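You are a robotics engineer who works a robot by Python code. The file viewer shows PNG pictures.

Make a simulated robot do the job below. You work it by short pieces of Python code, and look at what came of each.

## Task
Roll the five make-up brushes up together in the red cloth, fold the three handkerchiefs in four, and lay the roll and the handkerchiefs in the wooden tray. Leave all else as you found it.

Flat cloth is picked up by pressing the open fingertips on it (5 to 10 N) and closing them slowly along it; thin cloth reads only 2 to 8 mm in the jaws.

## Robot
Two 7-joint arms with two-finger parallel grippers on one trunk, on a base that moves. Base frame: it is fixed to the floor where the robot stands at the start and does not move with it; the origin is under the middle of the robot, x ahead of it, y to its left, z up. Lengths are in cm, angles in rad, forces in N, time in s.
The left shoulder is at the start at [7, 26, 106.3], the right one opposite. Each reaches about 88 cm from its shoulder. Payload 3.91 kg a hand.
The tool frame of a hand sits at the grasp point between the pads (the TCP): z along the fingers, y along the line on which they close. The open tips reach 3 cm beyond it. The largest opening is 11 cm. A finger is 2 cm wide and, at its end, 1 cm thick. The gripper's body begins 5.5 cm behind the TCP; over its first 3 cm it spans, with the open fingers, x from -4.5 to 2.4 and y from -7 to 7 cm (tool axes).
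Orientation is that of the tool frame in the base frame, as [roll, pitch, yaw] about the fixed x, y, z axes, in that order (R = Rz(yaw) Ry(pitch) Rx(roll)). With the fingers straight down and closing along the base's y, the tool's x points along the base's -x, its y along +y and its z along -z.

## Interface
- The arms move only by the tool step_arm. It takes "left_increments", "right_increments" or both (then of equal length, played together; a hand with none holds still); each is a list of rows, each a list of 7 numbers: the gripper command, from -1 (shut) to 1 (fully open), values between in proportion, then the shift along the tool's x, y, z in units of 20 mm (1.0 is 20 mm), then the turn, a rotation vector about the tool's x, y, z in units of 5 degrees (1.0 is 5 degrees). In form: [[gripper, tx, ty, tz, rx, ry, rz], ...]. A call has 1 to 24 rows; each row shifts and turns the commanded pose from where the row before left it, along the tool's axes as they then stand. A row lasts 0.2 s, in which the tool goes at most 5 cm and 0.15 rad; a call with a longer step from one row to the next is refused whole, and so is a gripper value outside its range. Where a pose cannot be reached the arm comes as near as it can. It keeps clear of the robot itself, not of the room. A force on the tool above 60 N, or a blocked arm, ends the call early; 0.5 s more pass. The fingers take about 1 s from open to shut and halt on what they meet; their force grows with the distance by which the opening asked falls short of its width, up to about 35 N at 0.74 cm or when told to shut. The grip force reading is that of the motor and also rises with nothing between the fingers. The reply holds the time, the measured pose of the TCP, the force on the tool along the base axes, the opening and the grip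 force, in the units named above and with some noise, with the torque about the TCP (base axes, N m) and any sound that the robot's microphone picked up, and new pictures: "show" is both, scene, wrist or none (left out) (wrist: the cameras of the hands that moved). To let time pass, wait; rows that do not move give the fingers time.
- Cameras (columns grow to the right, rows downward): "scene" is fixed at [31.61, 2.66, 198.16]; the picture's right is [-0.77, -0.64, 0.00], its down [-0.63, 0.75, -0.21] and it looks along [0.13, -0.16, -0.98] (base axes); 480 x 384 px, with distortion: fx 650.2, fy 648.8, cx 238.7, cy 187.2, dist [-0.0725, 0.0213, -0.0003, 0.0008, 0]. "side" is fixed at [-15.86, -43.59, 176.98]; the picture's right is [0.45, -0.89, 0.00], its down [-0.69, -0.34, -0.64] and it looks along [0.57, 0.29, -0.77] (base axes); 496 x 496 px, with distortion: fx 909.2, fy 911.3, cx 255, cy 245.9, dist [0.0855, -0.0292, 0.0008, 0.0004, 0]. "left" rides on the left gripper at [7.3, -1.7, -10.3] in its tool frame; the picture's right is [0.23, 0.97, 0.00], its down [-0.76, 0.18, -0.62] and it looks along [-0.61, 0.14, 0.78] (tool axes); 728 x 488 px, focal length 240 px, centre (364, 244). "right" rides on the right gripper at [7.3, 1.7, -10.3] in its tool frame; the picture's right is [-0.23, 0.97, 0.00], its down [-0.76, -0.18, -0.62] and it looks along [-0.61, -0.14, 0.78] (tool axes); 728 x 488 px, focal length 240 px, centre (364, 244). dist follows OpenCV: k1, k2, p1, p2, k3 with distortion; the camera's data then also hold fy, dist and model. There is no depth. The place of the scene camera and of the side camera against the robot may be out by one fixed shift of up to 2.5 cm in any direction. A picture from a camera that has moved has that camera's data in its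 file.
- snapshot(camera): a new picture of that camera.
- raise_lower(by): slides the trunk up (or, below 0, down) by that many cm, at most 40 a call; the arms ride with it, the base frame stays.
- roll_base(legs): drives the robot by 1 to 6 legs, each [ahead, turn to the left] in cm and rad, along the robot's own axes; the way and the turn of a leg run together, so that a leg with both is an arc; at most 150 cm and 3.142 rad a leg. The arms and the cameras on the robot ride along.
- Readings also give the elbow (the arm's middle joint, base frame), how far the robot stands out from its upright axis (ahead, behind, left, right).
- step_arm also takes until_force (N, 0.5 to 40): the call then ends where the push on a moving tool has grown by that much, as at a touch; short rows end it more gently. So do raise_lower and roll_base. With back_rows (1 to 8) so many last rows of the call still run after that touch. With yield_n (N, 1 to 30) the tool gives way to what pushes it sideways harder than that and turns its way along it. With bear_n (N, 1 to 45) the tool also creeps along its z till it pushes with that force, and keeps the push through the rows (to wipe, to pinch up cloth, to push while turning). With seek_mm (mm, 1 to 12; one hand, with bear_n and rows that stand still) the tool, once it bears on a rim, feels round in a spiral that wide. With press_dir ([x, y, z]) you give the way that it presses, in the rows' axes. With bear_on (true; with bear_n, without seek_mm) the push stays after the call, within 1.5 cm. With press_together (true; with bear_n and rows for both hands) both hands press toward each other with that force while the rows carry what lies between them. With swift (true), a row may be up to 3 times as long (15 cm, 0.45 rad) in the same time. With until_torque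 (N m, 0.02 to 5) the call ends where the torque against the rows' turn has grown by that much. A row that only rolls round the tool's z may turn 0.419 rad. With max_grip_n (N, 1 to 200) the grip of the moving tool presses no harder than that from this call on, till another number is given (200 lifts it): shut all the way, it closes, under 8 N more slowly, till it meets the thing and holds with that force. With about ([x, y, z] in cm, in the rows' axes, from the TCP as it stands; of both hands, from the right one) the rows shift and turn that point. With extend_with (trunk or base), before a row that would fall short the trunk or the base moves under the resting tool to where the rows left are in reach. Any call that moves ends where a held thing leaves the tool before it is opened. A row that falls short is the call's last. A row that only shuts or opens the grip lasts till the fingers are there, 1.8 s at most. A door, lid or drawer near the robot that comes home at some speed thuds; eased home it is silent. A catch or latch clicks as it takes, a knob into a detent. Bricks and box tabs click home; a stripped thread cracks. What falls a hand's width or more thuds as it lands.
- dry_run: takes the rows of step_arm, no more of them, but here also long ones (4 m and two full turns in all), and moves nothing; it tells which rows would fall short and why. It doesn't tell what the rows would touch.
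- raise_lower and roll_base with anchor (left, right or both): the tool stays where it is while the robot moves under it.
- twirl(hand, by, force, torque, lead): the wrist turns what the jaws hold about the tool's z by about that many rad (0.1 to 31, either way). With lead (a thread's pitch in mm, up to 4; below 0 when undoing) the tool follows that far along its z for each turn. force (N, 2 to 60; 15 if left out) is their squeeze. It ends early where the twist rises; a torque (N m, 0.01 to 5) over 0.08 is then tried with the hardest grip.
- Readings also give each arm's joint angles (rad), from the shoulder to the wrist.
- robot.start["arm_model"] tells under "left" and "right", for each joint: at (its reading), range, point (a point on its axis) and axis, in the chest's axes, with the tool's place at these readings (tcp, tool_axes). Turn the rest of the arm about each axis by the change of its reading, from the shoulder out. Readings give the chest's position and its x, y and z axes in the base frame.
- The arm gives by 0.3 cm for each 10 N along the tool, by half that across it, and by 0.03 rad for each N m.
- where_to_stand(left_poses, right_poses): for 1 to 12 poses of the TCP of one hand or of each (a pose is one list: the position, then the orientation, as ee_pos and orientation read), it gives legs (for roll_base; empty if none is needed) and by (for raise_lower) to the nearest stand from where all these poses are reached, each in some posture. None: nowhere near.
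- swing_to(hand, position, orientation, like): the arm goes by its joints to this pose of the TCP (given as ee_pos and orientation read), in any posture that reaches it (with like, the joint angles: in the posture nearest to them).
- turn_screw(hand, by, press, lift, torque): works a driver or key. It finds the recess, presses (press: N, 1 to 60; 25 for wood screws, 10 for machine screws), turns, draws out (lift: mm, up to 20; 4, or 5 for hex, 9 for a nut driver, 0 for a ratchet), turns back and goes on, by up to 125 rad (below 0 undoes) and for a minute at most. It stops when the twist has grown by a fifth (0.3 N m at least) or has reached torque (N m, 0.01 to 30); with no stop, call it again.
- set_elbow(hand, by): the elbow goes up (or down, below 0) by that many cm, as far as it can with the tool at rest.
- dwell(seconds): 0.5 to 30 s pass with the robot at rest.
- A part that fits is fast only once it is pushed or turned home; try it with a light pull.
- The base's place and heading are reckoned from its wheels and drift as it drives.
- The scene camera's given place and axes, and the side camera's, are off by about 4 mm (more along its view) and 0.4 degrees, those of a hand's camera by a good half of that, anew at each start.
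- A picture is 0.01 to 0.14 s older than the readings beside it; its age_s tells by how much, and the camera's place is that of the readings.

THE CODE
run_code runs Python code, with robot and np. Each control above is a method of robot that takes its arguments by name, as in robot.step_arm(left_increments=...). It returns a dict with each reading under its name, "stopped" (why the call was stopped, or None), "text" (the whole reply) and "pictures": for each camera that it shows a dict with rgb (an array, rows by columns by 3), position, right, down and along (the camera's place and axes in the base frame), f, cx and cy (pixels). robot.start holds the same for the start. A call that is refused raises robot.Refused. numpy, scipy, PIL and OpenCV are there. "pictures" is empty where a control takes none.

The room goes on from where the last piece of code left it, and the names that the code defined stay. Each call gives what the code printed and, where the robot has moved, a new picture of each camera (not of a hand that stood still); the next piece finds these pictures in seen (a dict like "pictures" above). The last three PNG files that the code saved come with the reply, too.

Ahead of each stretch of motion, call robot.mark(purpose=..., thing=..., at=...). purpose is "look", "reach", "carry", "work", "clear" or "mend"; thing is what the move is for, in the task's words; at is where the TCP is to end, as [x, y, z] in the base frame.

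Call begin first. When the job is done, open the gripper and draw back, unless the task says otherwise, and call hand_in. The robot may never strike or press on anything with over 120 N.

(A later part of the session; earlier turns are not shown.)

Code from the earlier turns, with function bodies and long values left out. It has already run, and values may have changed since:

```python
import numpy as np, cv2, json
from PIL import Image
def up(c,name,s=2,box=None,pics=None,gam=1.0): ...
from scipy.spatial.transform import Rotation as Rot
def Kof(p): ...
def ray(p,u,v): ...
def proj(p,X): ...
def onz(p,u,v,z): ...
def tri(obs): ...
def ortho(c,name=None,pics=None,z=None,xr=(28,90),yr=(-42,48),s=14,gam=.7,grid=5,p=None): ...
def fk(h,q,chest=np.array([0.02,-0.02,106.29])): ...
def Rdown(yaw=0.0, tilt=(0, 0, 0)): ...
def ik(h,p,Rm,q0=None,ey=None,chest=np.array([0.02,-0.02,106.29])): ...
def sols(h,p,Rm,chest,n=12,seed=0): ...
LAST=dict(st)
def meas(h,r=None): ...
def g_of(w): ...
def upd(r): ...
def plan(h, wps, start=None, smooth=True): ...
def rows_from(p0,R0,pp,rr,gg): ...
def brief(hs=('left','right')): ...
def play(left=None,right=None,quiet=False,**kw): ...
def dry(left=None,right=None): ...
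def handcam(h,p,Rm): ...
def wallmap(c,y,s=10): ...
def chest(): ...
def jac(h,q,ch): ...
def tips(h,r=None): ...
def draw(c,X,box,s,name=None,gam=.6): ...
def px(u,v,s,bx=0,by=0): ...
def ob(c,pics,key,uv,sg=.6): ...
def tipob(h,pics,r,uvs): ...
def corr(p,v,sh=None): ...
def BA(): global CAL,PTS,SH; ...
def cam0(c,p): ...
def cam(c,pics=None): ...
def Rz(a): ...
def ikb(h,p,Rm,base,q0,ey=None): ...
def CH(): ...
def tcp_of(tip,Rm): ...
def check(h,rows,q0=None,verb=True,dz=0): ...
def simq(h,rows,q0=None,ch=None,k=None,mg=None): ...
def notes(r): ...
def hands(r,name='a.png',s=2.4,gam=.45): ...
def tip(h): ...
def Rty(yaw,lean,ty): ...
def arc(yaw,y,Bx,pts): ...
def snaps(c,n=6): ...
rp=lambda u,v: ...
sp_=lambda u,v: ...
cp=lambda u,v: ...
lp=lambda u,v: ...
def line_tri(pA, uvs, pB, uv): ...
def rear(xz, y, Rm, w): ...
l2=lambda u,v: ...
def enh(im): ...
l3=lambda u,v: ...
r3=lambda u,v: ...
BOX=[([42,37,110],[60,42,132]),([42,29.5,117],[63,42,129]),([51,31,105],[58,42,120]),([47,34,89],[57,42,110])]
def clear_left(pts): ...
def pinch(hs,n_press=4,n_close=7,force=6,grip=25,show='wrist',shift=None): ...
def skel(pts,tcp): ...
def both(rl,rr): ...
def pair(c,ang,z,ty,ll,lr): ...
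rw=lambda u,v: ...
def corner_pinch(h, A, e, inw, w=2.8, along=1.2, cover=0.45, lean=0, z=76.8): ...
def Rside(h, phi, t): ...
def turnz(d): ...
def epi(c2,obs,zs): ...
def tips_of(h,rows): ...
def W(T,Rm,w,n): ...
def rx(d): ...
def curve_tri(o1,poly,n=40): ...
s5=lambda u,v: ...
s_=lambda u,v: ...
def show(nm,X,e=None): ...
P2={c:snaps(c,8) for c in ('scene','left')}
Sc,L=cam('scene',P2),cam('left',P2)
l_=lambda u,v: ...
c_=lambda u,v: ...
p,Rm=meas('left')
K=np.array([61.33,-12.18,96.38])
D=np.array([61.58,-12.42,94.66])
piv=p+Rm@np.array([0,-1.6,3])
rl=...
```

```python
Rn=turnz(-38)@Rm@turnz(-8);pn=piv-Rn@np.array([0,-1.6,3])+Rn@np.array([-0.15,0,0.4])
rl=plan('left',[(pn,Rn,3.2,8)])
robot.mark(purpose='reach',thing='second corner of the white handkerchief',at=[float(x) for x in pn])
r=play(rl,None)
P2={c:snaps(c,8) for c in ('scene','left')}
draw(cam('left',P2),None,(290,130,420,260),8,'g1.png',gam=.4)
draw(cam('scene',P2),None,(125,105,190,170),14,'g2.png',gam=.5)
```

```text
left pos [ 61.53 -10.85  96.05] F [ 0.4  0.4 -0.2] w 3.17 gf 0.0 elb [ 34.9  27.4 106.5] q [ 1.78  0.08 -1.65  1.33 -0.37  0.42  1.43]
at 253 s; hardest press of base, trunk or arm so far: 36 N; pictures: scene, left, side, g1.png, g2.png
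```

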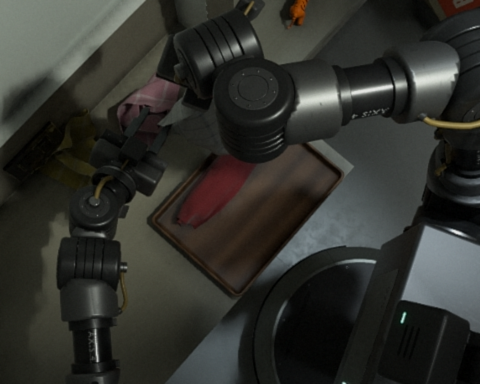

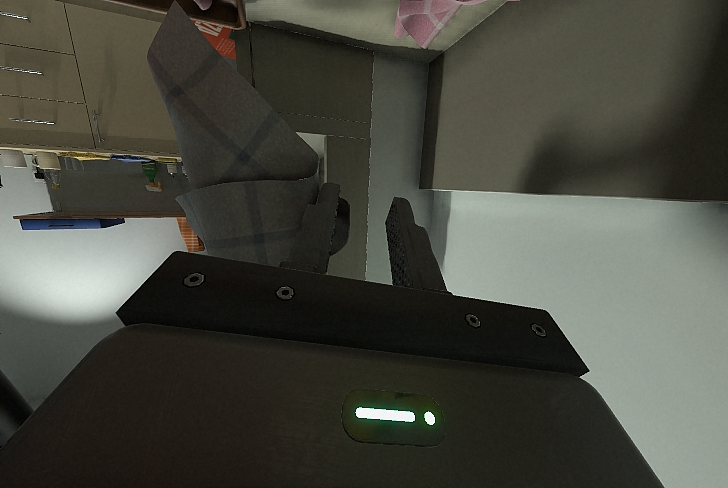

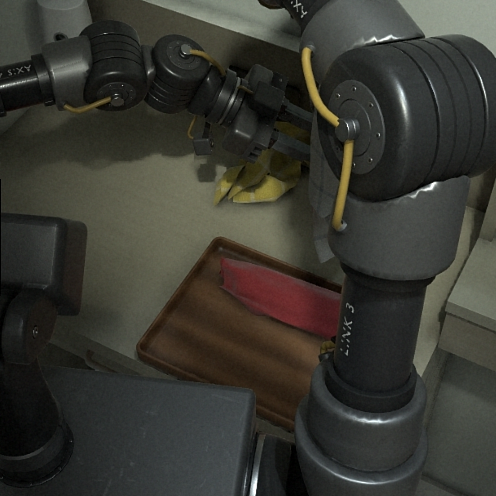

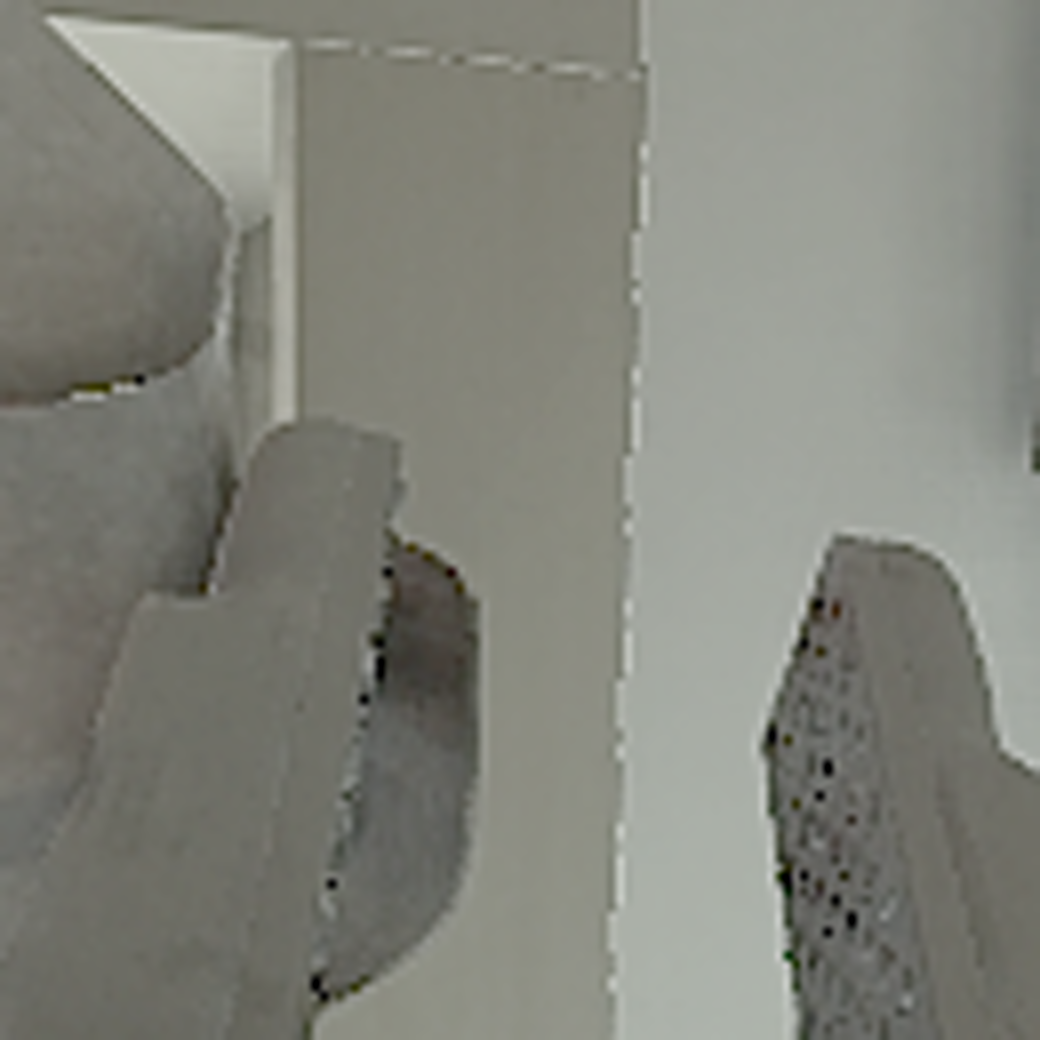

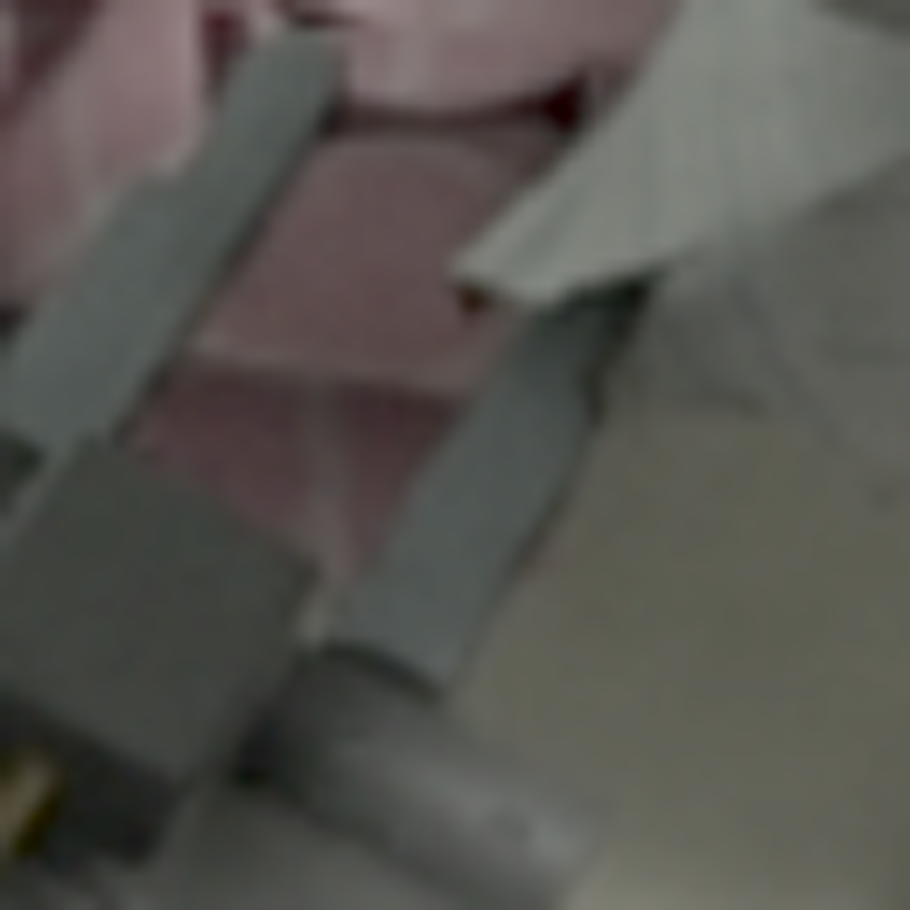

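```python
p,Rm=meas('left')
rl=plan('left',[(p+Rm@np.array([-0.05,-1.3,0.15]),None,0,7),(None,None,0,2)],smooth=False)
r=play(rl,None,max_grip_n=30)
if LAST['left_finger_force']<8: r=play([[-1,0,0,0,0,0,0]]*2,None,max_grip_n=30)
P2={c:snaps(c,8) for c in ('scene','left')}
draw(cam('left',P2),None,(290,130,420,260),8,'g1.png',gam=.4)
draw(cam('scene',P2),None,(125,105,190,170),14,'g2.png',gam=.5)
```

```text
left pos [ 60.35 -11.26  95.84] F [0.5 0.  0.1] w 0.17 gf 35.2 elb [ 34.6   27.9  106.91] q [ 1.8   0.1  -1.67  1.4  -0.34  0.37  1.46]
at 256 s; hardest press of base, trunk or arm so far: 36 N; pictures: scene, left, side, g1.png, g2.png
```

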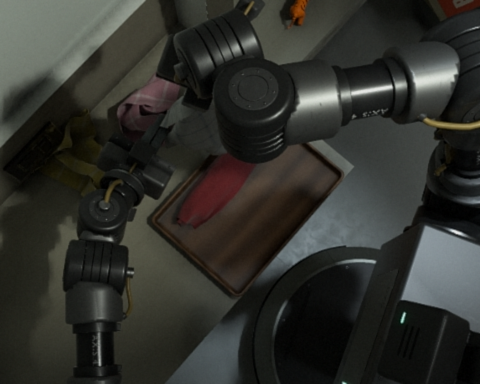

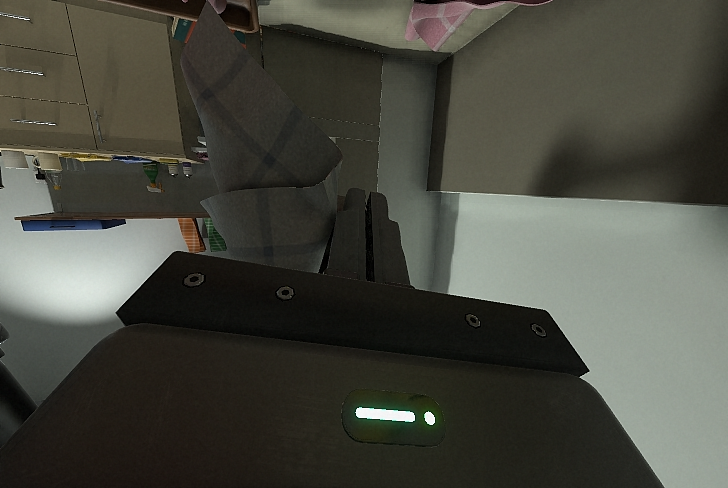

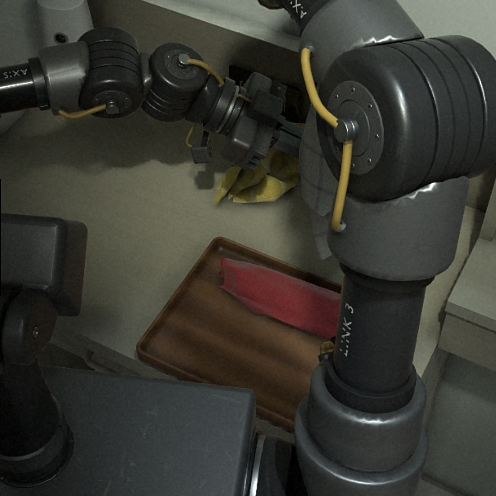

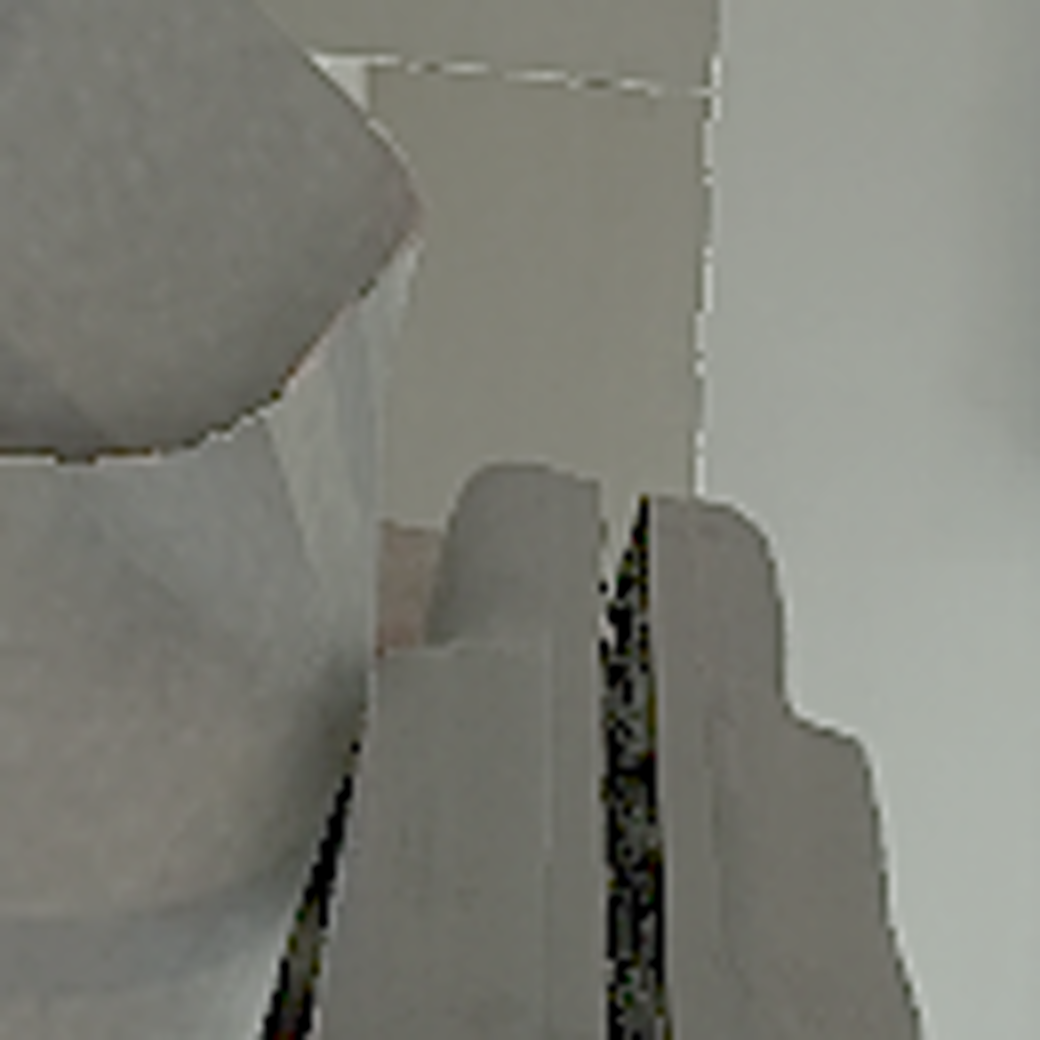

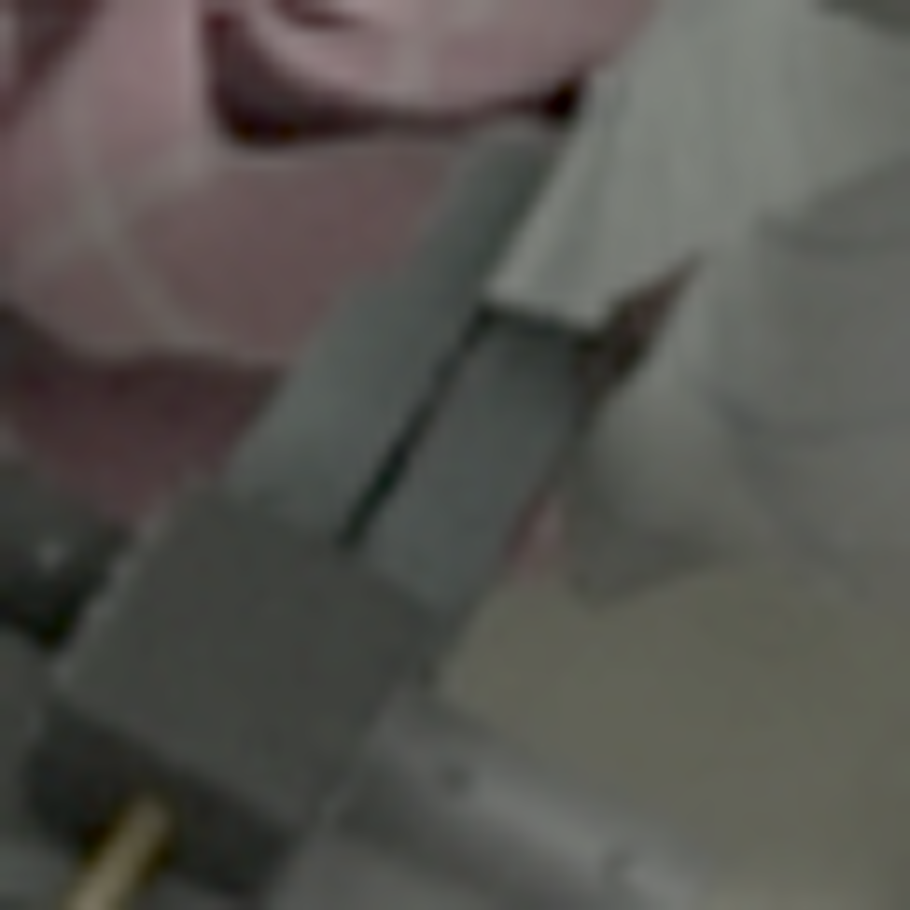

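```python
print(BOX)
def poses_of(h,rows):
    p,Rm=meas(h);o=[]
    for row in rows:
        p=p+Rm@(np.array(row[1:4])*2);Rm=Rm@Rot.from_rotvec(np.radians(np.array(row[4:])*5)).as_matrix();o.append((p,Rm))
    return o
def camgap(rows):
    C=np.array([p+Rm@np.array([7.3,-1.7,-10.3]) for p,Rm in poses_of('left',rows)])
    g=min((np.linalg.norm(np.maximum(0,np.maximum(np.array(lo)-C,C-np.array(hi))),axis=1)-3).min() for lo,hi in BOX)
    print('left camera: gap to dryer %.1f, ymax %.1f, zmin %.1f'%(g,C[:,1].max(),C[:,2].min()))
for ln,ty in[(22,-10),(26,-5),(22,0)]:
    RLs=Rty(-90,ln,ty);RRs=Rty(90,10,-5)
    rl=plan('left',[W((54,3,100),Rside('left',-80,32),0,8),W((47,16,104),Rty(-88,3,-8),0,7),W((41,25.5,104),RLs,0,8)])
    rr=plan('right',[W((51,-12,111),Rty(102,8,-8),0,8),W((46,-4,105),Rty(94,10,-6),0,7),W((41,3.5,101.5),RRs,0,8)])
    print(np.linalg.norm(tips_of('left',rl)-tips_of('right',rr),axis=1).round(1));camgap(rl);both(rl,rr)
```

```text
[([42, 37, 110], [60, 42, 132]), ([42, 29.5, 117], [63, 42, 129]), ([51, 31, 105], [58, 42, 120]), ([47, 34, 89], [57, 42, 110])]
[21.5 21.  20.3 19.6 19.  18.7 18.7 18.8 19.  19.  19.  19.1 19.3 19.6 20.  20.4 20.7 21.  21.3 21.6 21.8 22.  22.1]
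left camera: gap to dryer 1.4, ymax 27.6, zmin 94.6
left: end elbow [ 13.66  25.26 132.66] q [ 2.74  0.2  -2.25  1.82 -1.31  0.68  0.96] err 0.00 elbow ymax/xmax 29.6/34.4 gaps wall/dryer [5.27 2.42]
right: end elbow [ 38.18 -27.24 129.42] q [ 2.52  0.1  -1.75  1.76 -1.12  0.75  2.16] err 0.00 elbow ymax/xmax -27.2/38.2
arm-arm min 15.1 end 15.1
dry: every row is in reach
[21.5 21.  20.3 19.6 19.  18.7 18.7 18.8 19.  19.  19.  19.1 19.3 19.6 20.  20.4 20.7 21.  21.3 21.6 21.8 22.  22.1]
left camera: gap to dryer 1.4, ymax 26.6, zmin 94.6
left: end elbow [ 15.37  21.93 132.74] q [ 2.73  0.09 -2.31  1.75 -1.35  0.75  0.87] err 0.00 elbow ymax/xmax 29.6/34.4 gaps wall/dryer [5.27 2.42]
right: end elbow [ 38.18 -27.24 129.42] q [ 2.52  0.1  -1.75  1.76 -1.12  0.75  2.16] err 0.00 elbow ymax/xmax -27.2/38.2
arm-arm min 12.1 end 12.1
dry: every row is in reach
[21.5 21.  20.3 19.6 19.  18.7 18.7 18.8 19.  19.  19.  19.1 19.3 19.6 20.  20.4 20.7 21.  21.3 21.6 21.8 22.  22.1]
left camera: gap to dryer 0.3, ymax 27.6, zmin 94.6
left: end elbow [ 16.44  21.48 132.32] q [ 2.71  0.07 -2.37  1.66 -1.37  0.86  0.74] err 0.00 elbow ymax/xmax 29.6/34.4 gaps wall/dryer [5.27 2.42]
right: end elbow [ 38.18 -27.24 129.42] q [ 2.52  0.1  -1.75  1.76 -1.12  0.75  2.16] err 0.00 elbow ymax/xmax -27.2/38.2
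arm-arm min 12.7 end 12.7
dry: every row is in reach
at 256 s; hardest press of base, trunk or arm so far: 36 N; pictures: scene, side
```

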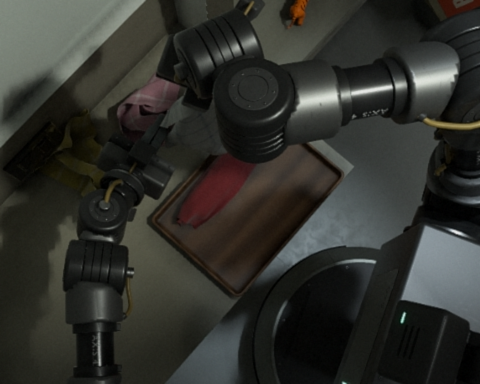

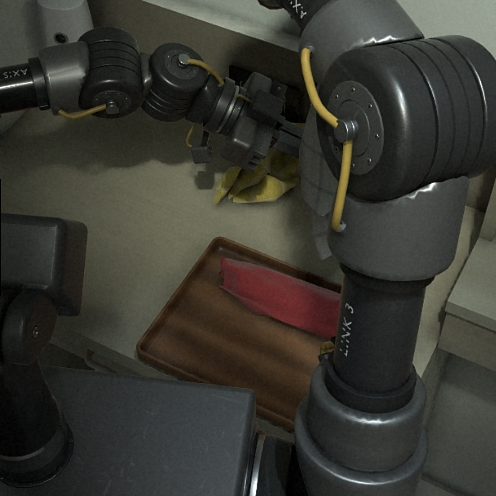

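```python
RLs=Rty(-90,22,-10);RRs=Rty(90,11,-5)
rl=plan('left',[W((54,2,103),Rside('left',-80,30),0,8),W((46.5,14.5,106),Rty(-88,5,-9),0,7),W((41,24.5,104.5),RLs,0,8)])
rr=plan('right',[W((51,-13.5,113),Rty(102,9,-8),0,8),W((46,-5,106.5),Rty(94,12,-6),0,7),W((41,2.5,102),RRs,0,8)])
print(np.linalg.norm(tips_of('left',rl)-tips_of('right',rr),axis=1).round(1));camgap(rl)
if both(rl,rr):
    robot.mark(purpose='work',thing='white handkerchief, opened out between both hands',at=[40.5,23.4,107.2])
    r=play(rl,rr)
    robot.dwell(seconds=0.6)
    P1={c:snaps(c,6) for c in ('scene','side','left','right')}
    draw(cam('side',P1),None,(0,40,260,300),4.5,'g1.png',gam=.7)
    hands({'pictures':P1},'g2.png',gam=.7)
```

```text
[21.5 20.8 19.9 19.  18.3 18.1 18.3 18.7 19.  19.1 19.  19.  19.  19.1 19.5 19.9 20.3 20.7 21.1 21.4 21.7 22.  22.1]
left camera: gap to dryer 2.6, ymax 26.5, zmin 94.7
left: end elbow [ 13.59  24.34 132.95] q [ 2.75  0.17 -2.24  1.81 -1.31  0.71  0.97] err 0.00 elbow ymax/xmax 27.7/34.4 gaps wall/dryer [7.16 2.8 ]
right: end elbow [ 38.44 -28.72 129.53] q [ 2.53  0.14 -1.73  1.79 -1.12  0.74  2.17] err 0.00 elbow ymax/xmax -28.7/38.4
arm-arm min 15.4 end 15.4
dry: every row is in reach
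left pos [ 40.5   23.37 107.1 ] F [ 0.5  0.8 -0.2] w 0.17 gf 35.1 elb [ 13.   23.3 133.5] q [ 2.79  0.15 -2.31  1.82 -1.22  0.73  0.99]
right pos [ 40.79   1.94 104.89] F [ 0.6 -0.7  0. ] w 0.2 gf 35.0 elb [ 38.7 -28.6 129.4] q [ 2.52  0.13 -1.72  1.79 -1.14  0.73  2.16]
at 262 s; hardest press of base, trunk or arm so far: 36 N; pictures: scene, right, left, side, g1.png, g2.png
```

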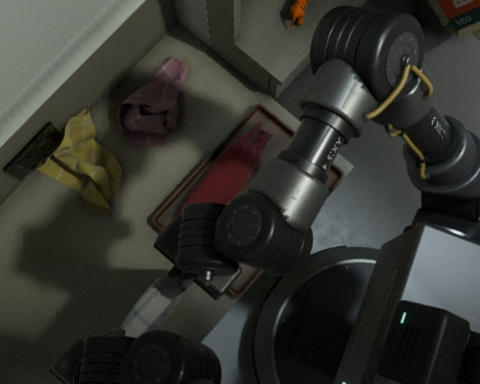

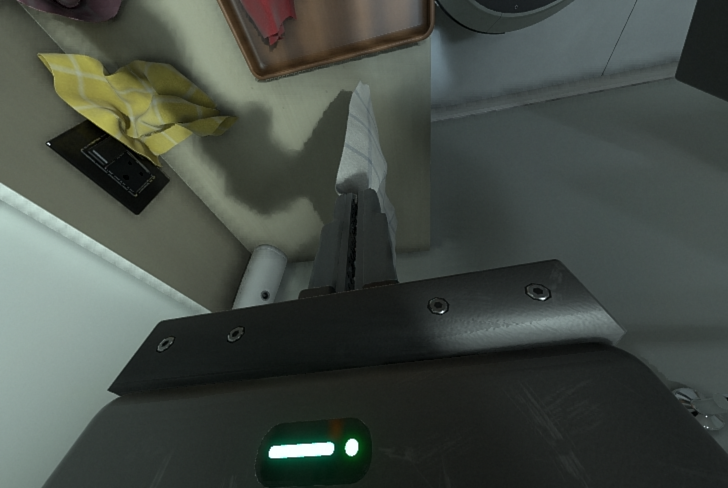

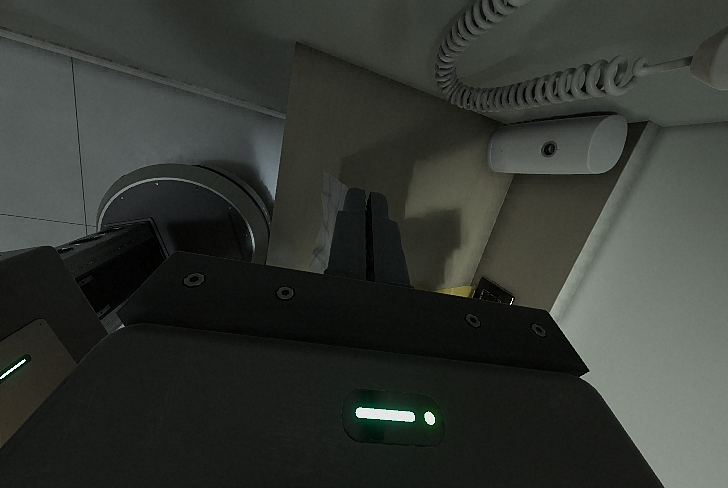

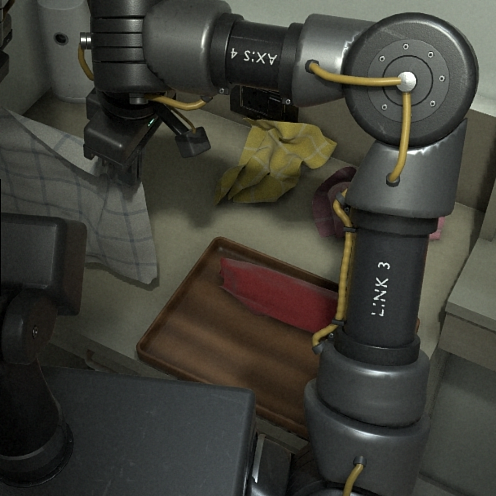

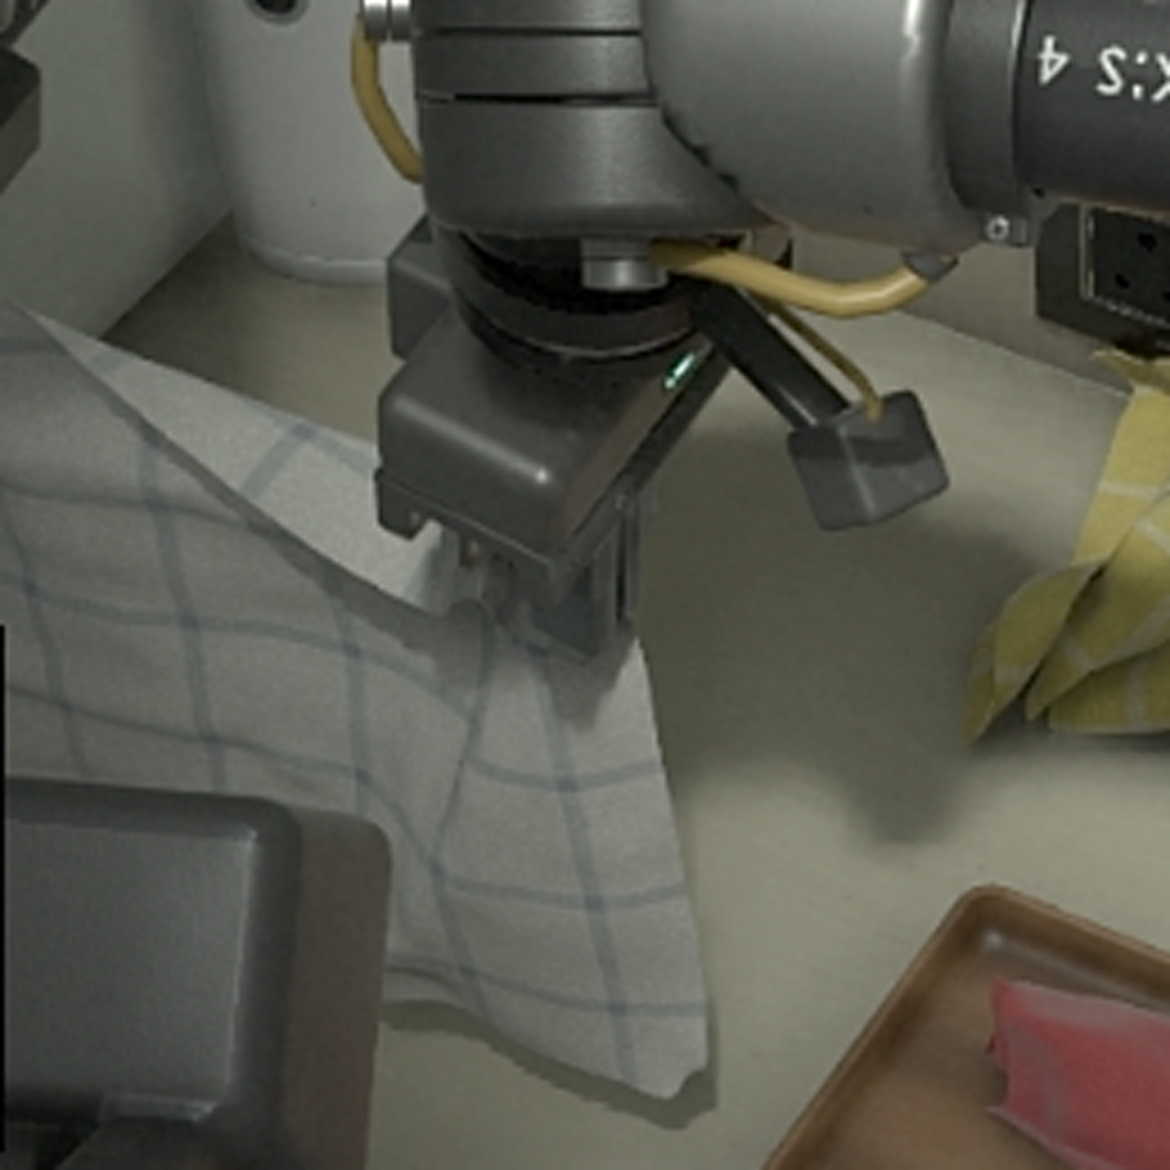

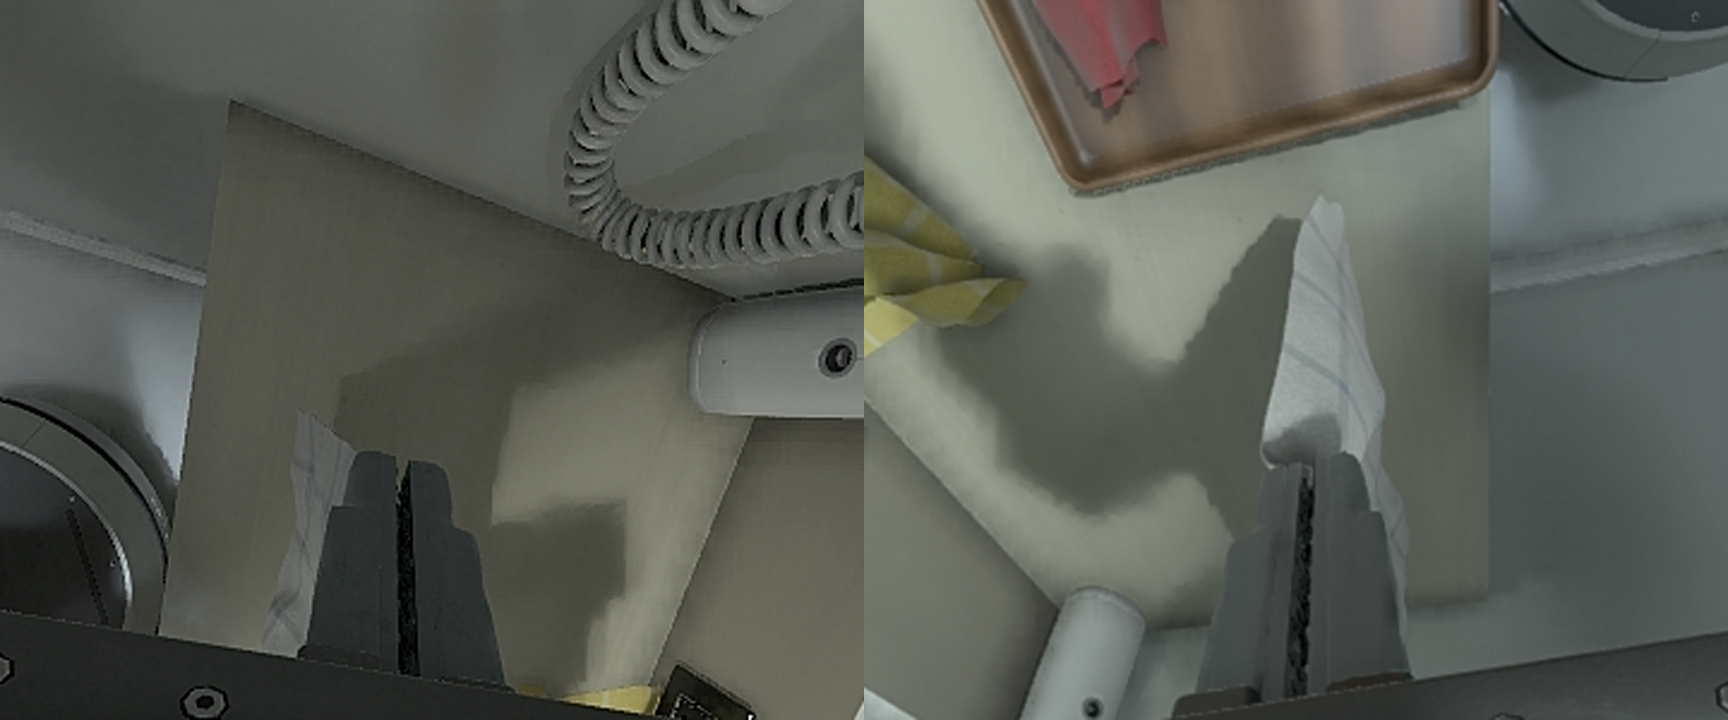

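```python
S,Sc,L,Rr=[cam(k,P1) for k in('side','scene','left','right')]
s_=lambda u,v:(S,*px(u,v,4.5,0,40))
draw(Rr,None,(320,65,420,265),6,'g1.png',gam=.6);draw(L,None,(290,160,370,290),9,'g2.png',gam=.35)
print(tip('left'),tip('right'))
r_=lambda u,v:(Rr,*px(u-864,v,2.4,170,0));l_=lambda u,v:(L,*px(u,v,2.4,200,0))
print('B',tri([s_(675,1097),r_(1338,203)]),tri([s_(700,1070),r_(1322,195)]))
def onx(p,u,v,x):
    o,r=ray(p,u,v);return (o+r*(x-o[0])/r[0]).round(2)
def ony(p,u,v,y):
    o,r=ray(p,u,v);return (o+r*(y-o[1])/r[1]).round(2)
for q in[(545,655),(568,785),(596,903),(617,1012),(632,1080),(352,650),(362,775),(437,875),(470,977),(150,440),(165,505),(187,618),(207,738),(30,593),(55,697),(665,770),(690,890),(706,1010),(15,305)]: print(q,onx(*s_(*q),40.5))
for z in(79,80,81,82): print('C',onz(*l_(300,410),z))
draw(Sc,None,(100,240,220,360),8,'g3.png',gam=.6)
```

```text
[ 40.97  24.48 104.35] [ 41.06   2.51 101.96]
B (array([41.28,  2.06, 82.26]), [0.03, 0.03]) (array([41.78,  1.33, 83.37]), [0.03, 0.03])
(545, 655) [ 40.5    3.37 100.98]
(568, 785) [40.5   3.35 96.01]
(596, 903) [40.5   3.08 91.31]
(617, 1012) [40.5   2.99 86.58]
(632, 1080) [40.5   2.86 83.51]
(352, 650) [40.5   9.74 98.19]
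(362, 775) [40.5  10.39 92.92]
(437, 875) [40.5   8.49 89.67]
(470, 977) [40.5   8.07 85.37]
(150, 440) [ 40.5   14.91 103.58]
(165, 505) [ 40.5   14.99 101.22]
(187, 618) [40.5  15.29 96.84]
(207, 738) [40.5  15.75 91.81]
(30, 593) [40.5  20.86 95.26]
(55, 697) [40.5  21.15 90.91]
(665, 770) [40.5   0.12 98.2 ]
(690, 890) [40.5  -0.13 93.54]
(706, 1010) [40.5  -0.1  88.39]
(15, 305) [ 40.5   18.25 106.83]
C [41.01 25.39 79.  ]
C [40.9  25.42 80.  ]
C [40.8  25.44 81.  ]
C [40.69 25.46 82.  ]
at 262 s; hardest press of base, trunk or arm so far: 36 N; pictures: g1.png, g2.png, g3.png
```

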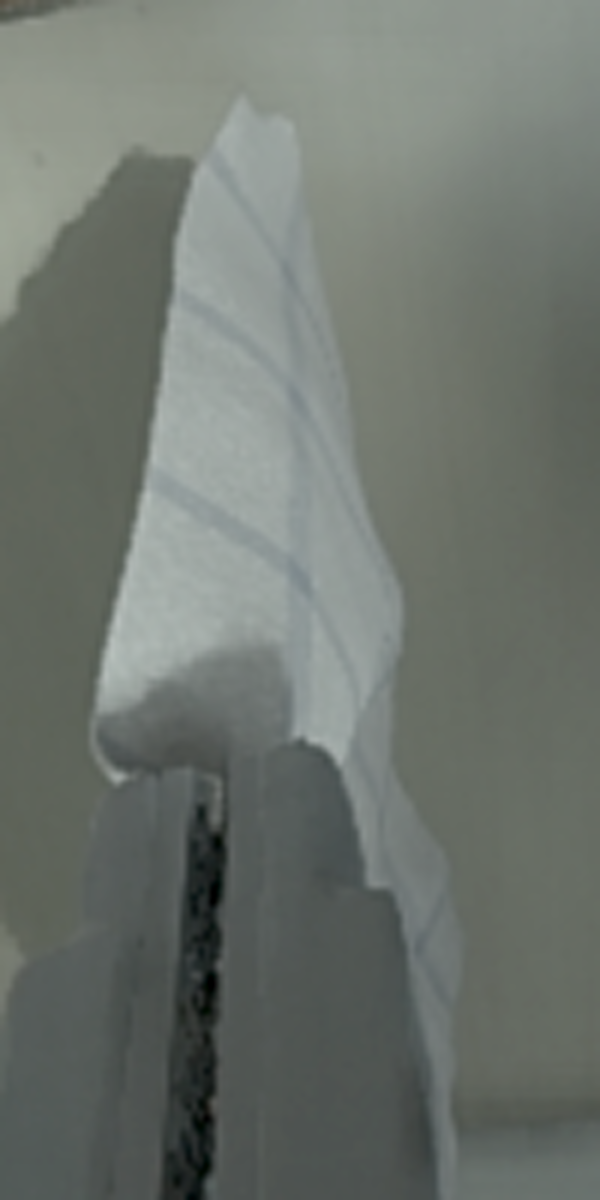

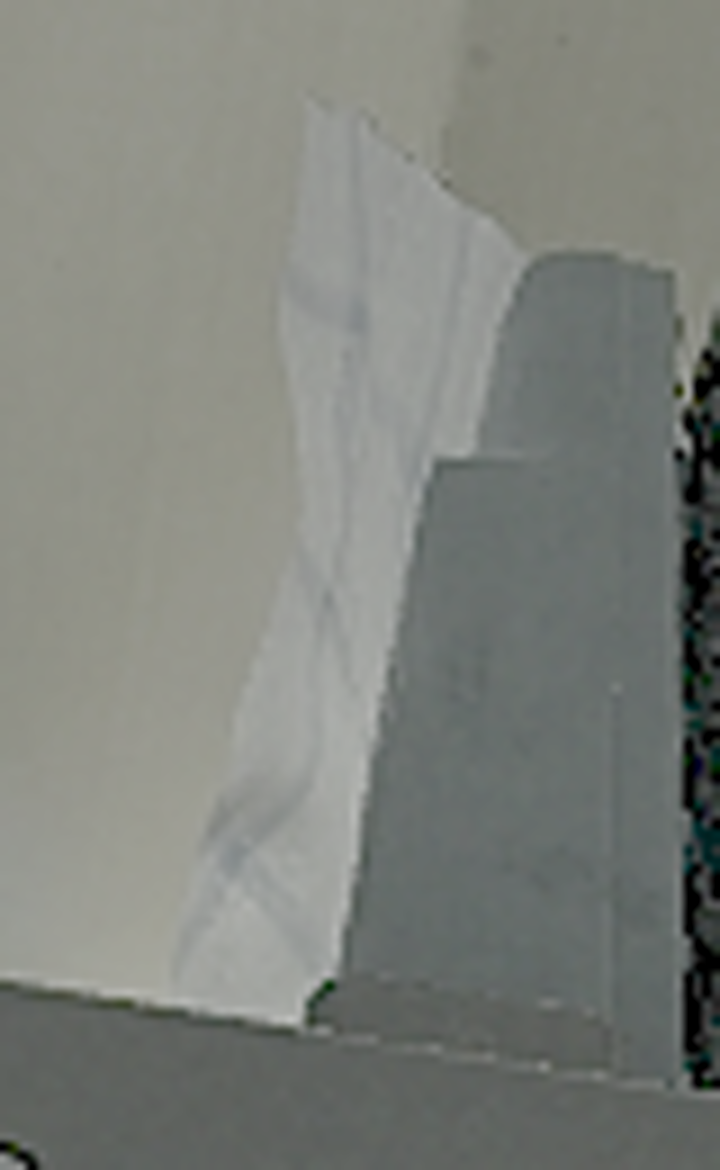

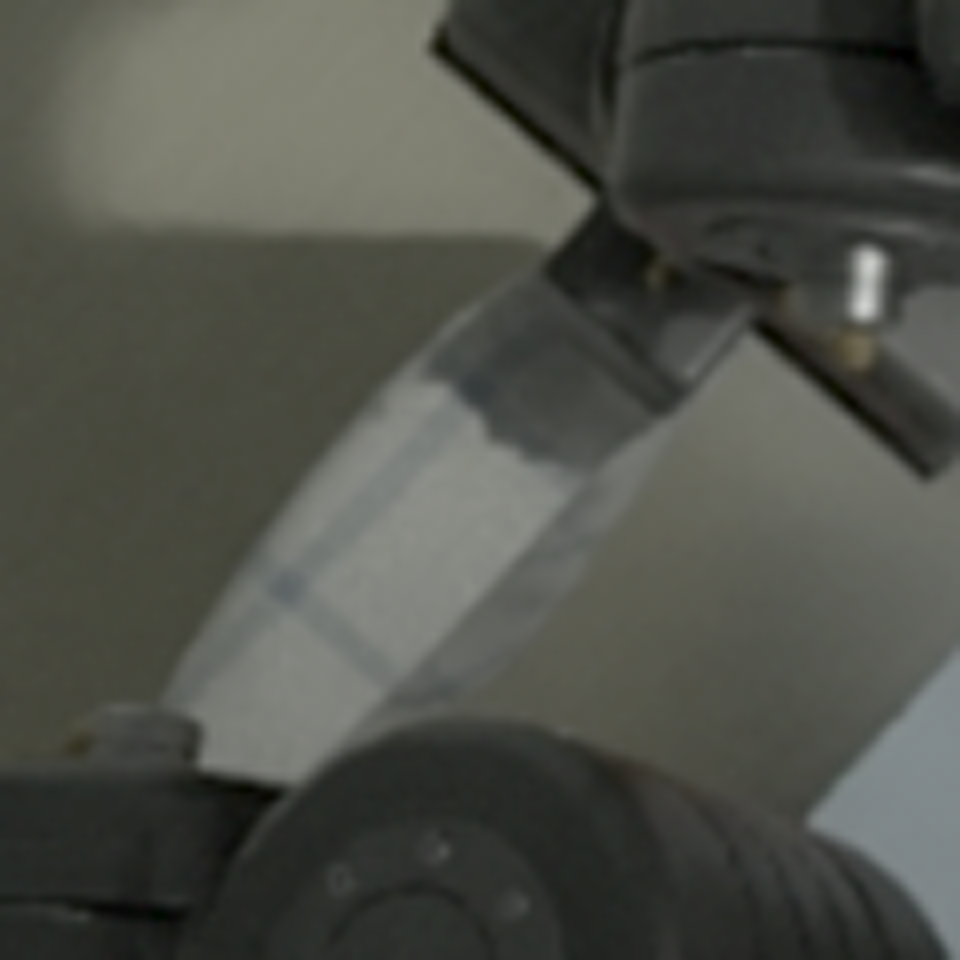

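```python
ZT=76.25
def zlay1(x0,yl,yr,Fl,Fr,lnl=(22,26,28),lnr=12):
    rl=plan('left',[W((x0-1,yl,ZT+Fl+0.8),Rty(-90,lnl[0],-9),0,4),W((x0+4,yl,ZT+Fl-2.2),Rty(-90,lnl[1],-7),0,4),W((x0+13.3,yl,ZT+Fl-11.8),Rty(-90,lnl[2],-5),0,9)])
    rr=plan('right',[W((x0-1,yr,ZT+Fr+0.8),Rty(90,lnr,-3),0,4),W((x0+4,yr,ZT+Fr-2.2),Rty(90,lnr+2,0),0,4),W((x0+13.3,yr,ZT+Fr-11.8),Rty(90,lnr+3,0),0,9)])
    return rl,rr
rl,rr=zlay1(40,25.9,3.1,23.4,19.6,lnl=(23,26,28),lnr=13)
camgap(rl);both(rl,rr)
ql=check('left',rl,verb=False)[-1][0];qr=check('right',rr,verb=False)[-1][0]
pl,pr=poses_of('left',rl)[-1],poses_of('right',rr)[-1]
for ty in(-20,-30):
    r2=plan('left',[W((47,25.9,85),Rty(-90,26,-12),0,5),W((41.3,25.9,77.5),Rty(-90,24,ty),0,6)],start=pl);check('left',r2,q0=ql)
r2=plan('right',[W((48,3.1,82),Rty(90,12,-5),0,5),W((44.8,3.1,77),Rty(90,10,-5),0,6)],start=pr);check('right',r2,q0=qr);
```

```text
left camera: gap to dryer 2.2, ymax 27.4, zmin 102.8
left: end elbow [ 29.86  21.61 121.1 ] q [ 2.26 -0.04 -2.34  1.45 -1.31  0.44  0.93] err 0.00 elbow ymax/xmax 26.9/29.9 gaps wall/dryer [7.96 6.37]
right: end elbow [ 49.7  -28.72 116.98] q [ 2.1   0.23 -1.95  1.72 -0.95  0.39  1.93] err 0.00 elbow ymax/xmax -28.1/49.7
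arm-arm min 15.7 end 15.7
dry: every row is in reach
left: end elbow [ 28.18  30.66 118.72] q [ 2.18  0.21 -2.24  2.28 -1.24 -0.17  1.67] err 0.00 elbow ymax/xmax 30.7/29.4 gaps wall/dryer [4.24 6.71]
left: end elbow [ 29.03  29.45 118.39] q [ 2.17  0.17 -2.28  2.4  -1.28 -0.39  1.91] err 0.00 elbow ymax/xmax 30.0/29.4 gaps wall/dryer [4.9  6.67]
right: end elbow [ 48.96 -22.68 115.48] q [ 2.05  0.07 -1.94  1.98 -0.99  0.14  2.24] err 0.00 elbow ymax/xmax -22.7/49.5
at 262 s; hardest press of base, trunk or arm so far: 36 N; pictures: scene, side
```

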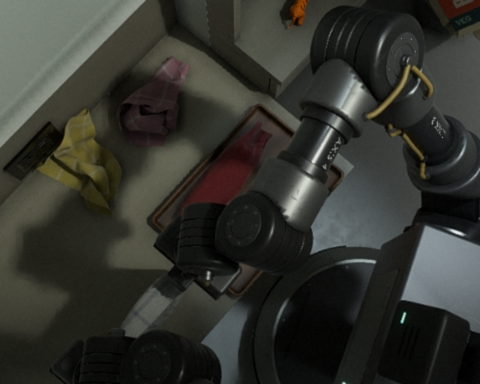

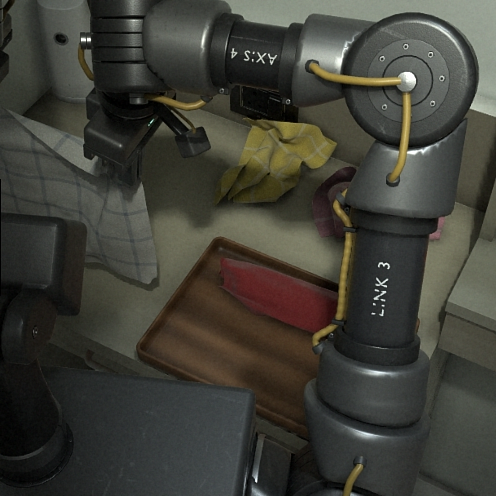

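```python
robot.mark(purpose='work',thing='white handkerchief, first fold',at=[53,24.5,90.5])
r=play(rl,rr)
P1={c:snaps(c,6) for c in ('scene','side','left','right')}
draw(cam('side',P1),None,(0,80,240,320),4.5,'g1.png',gam=.7)
hands({'pictures':P1},'g2.png',gam=.55)
a=ortho('scene',None,P1,z=76.3,xr=(32,62),yr=(-4,32),s=24,grid=2)
b=ortho('side',None,P1,z=76.3,xr=(32,62),yr=(-4,32),s=24,grid=2)
Image.fromarray(np.hstack([a,b])).save('g3.png')
```

```text
left pos [53.14 24.55 90.54] F [0.4 0.5 0.1] w 0.17 gf 35.0 elb [ 29.3  20.4 122.2] q [ 2.3  -0.07 -2.43  1.49 -1.2   0.49  0.97]
right pos [53.29  2.34 86.9 ] F [ 0.9 -0.4 -0.2] w 0.2 gf 34.6 elb [ 49.7 -28.7 117. ] q [ 2.11  0.23 -1.95  1.72 -0.94  0.4   1.94]
at 266 s; hardest press of base, trunk or arm so far: 36 N; pictures: scene, right, left, side, g1.png, g2.png, g3.png
```

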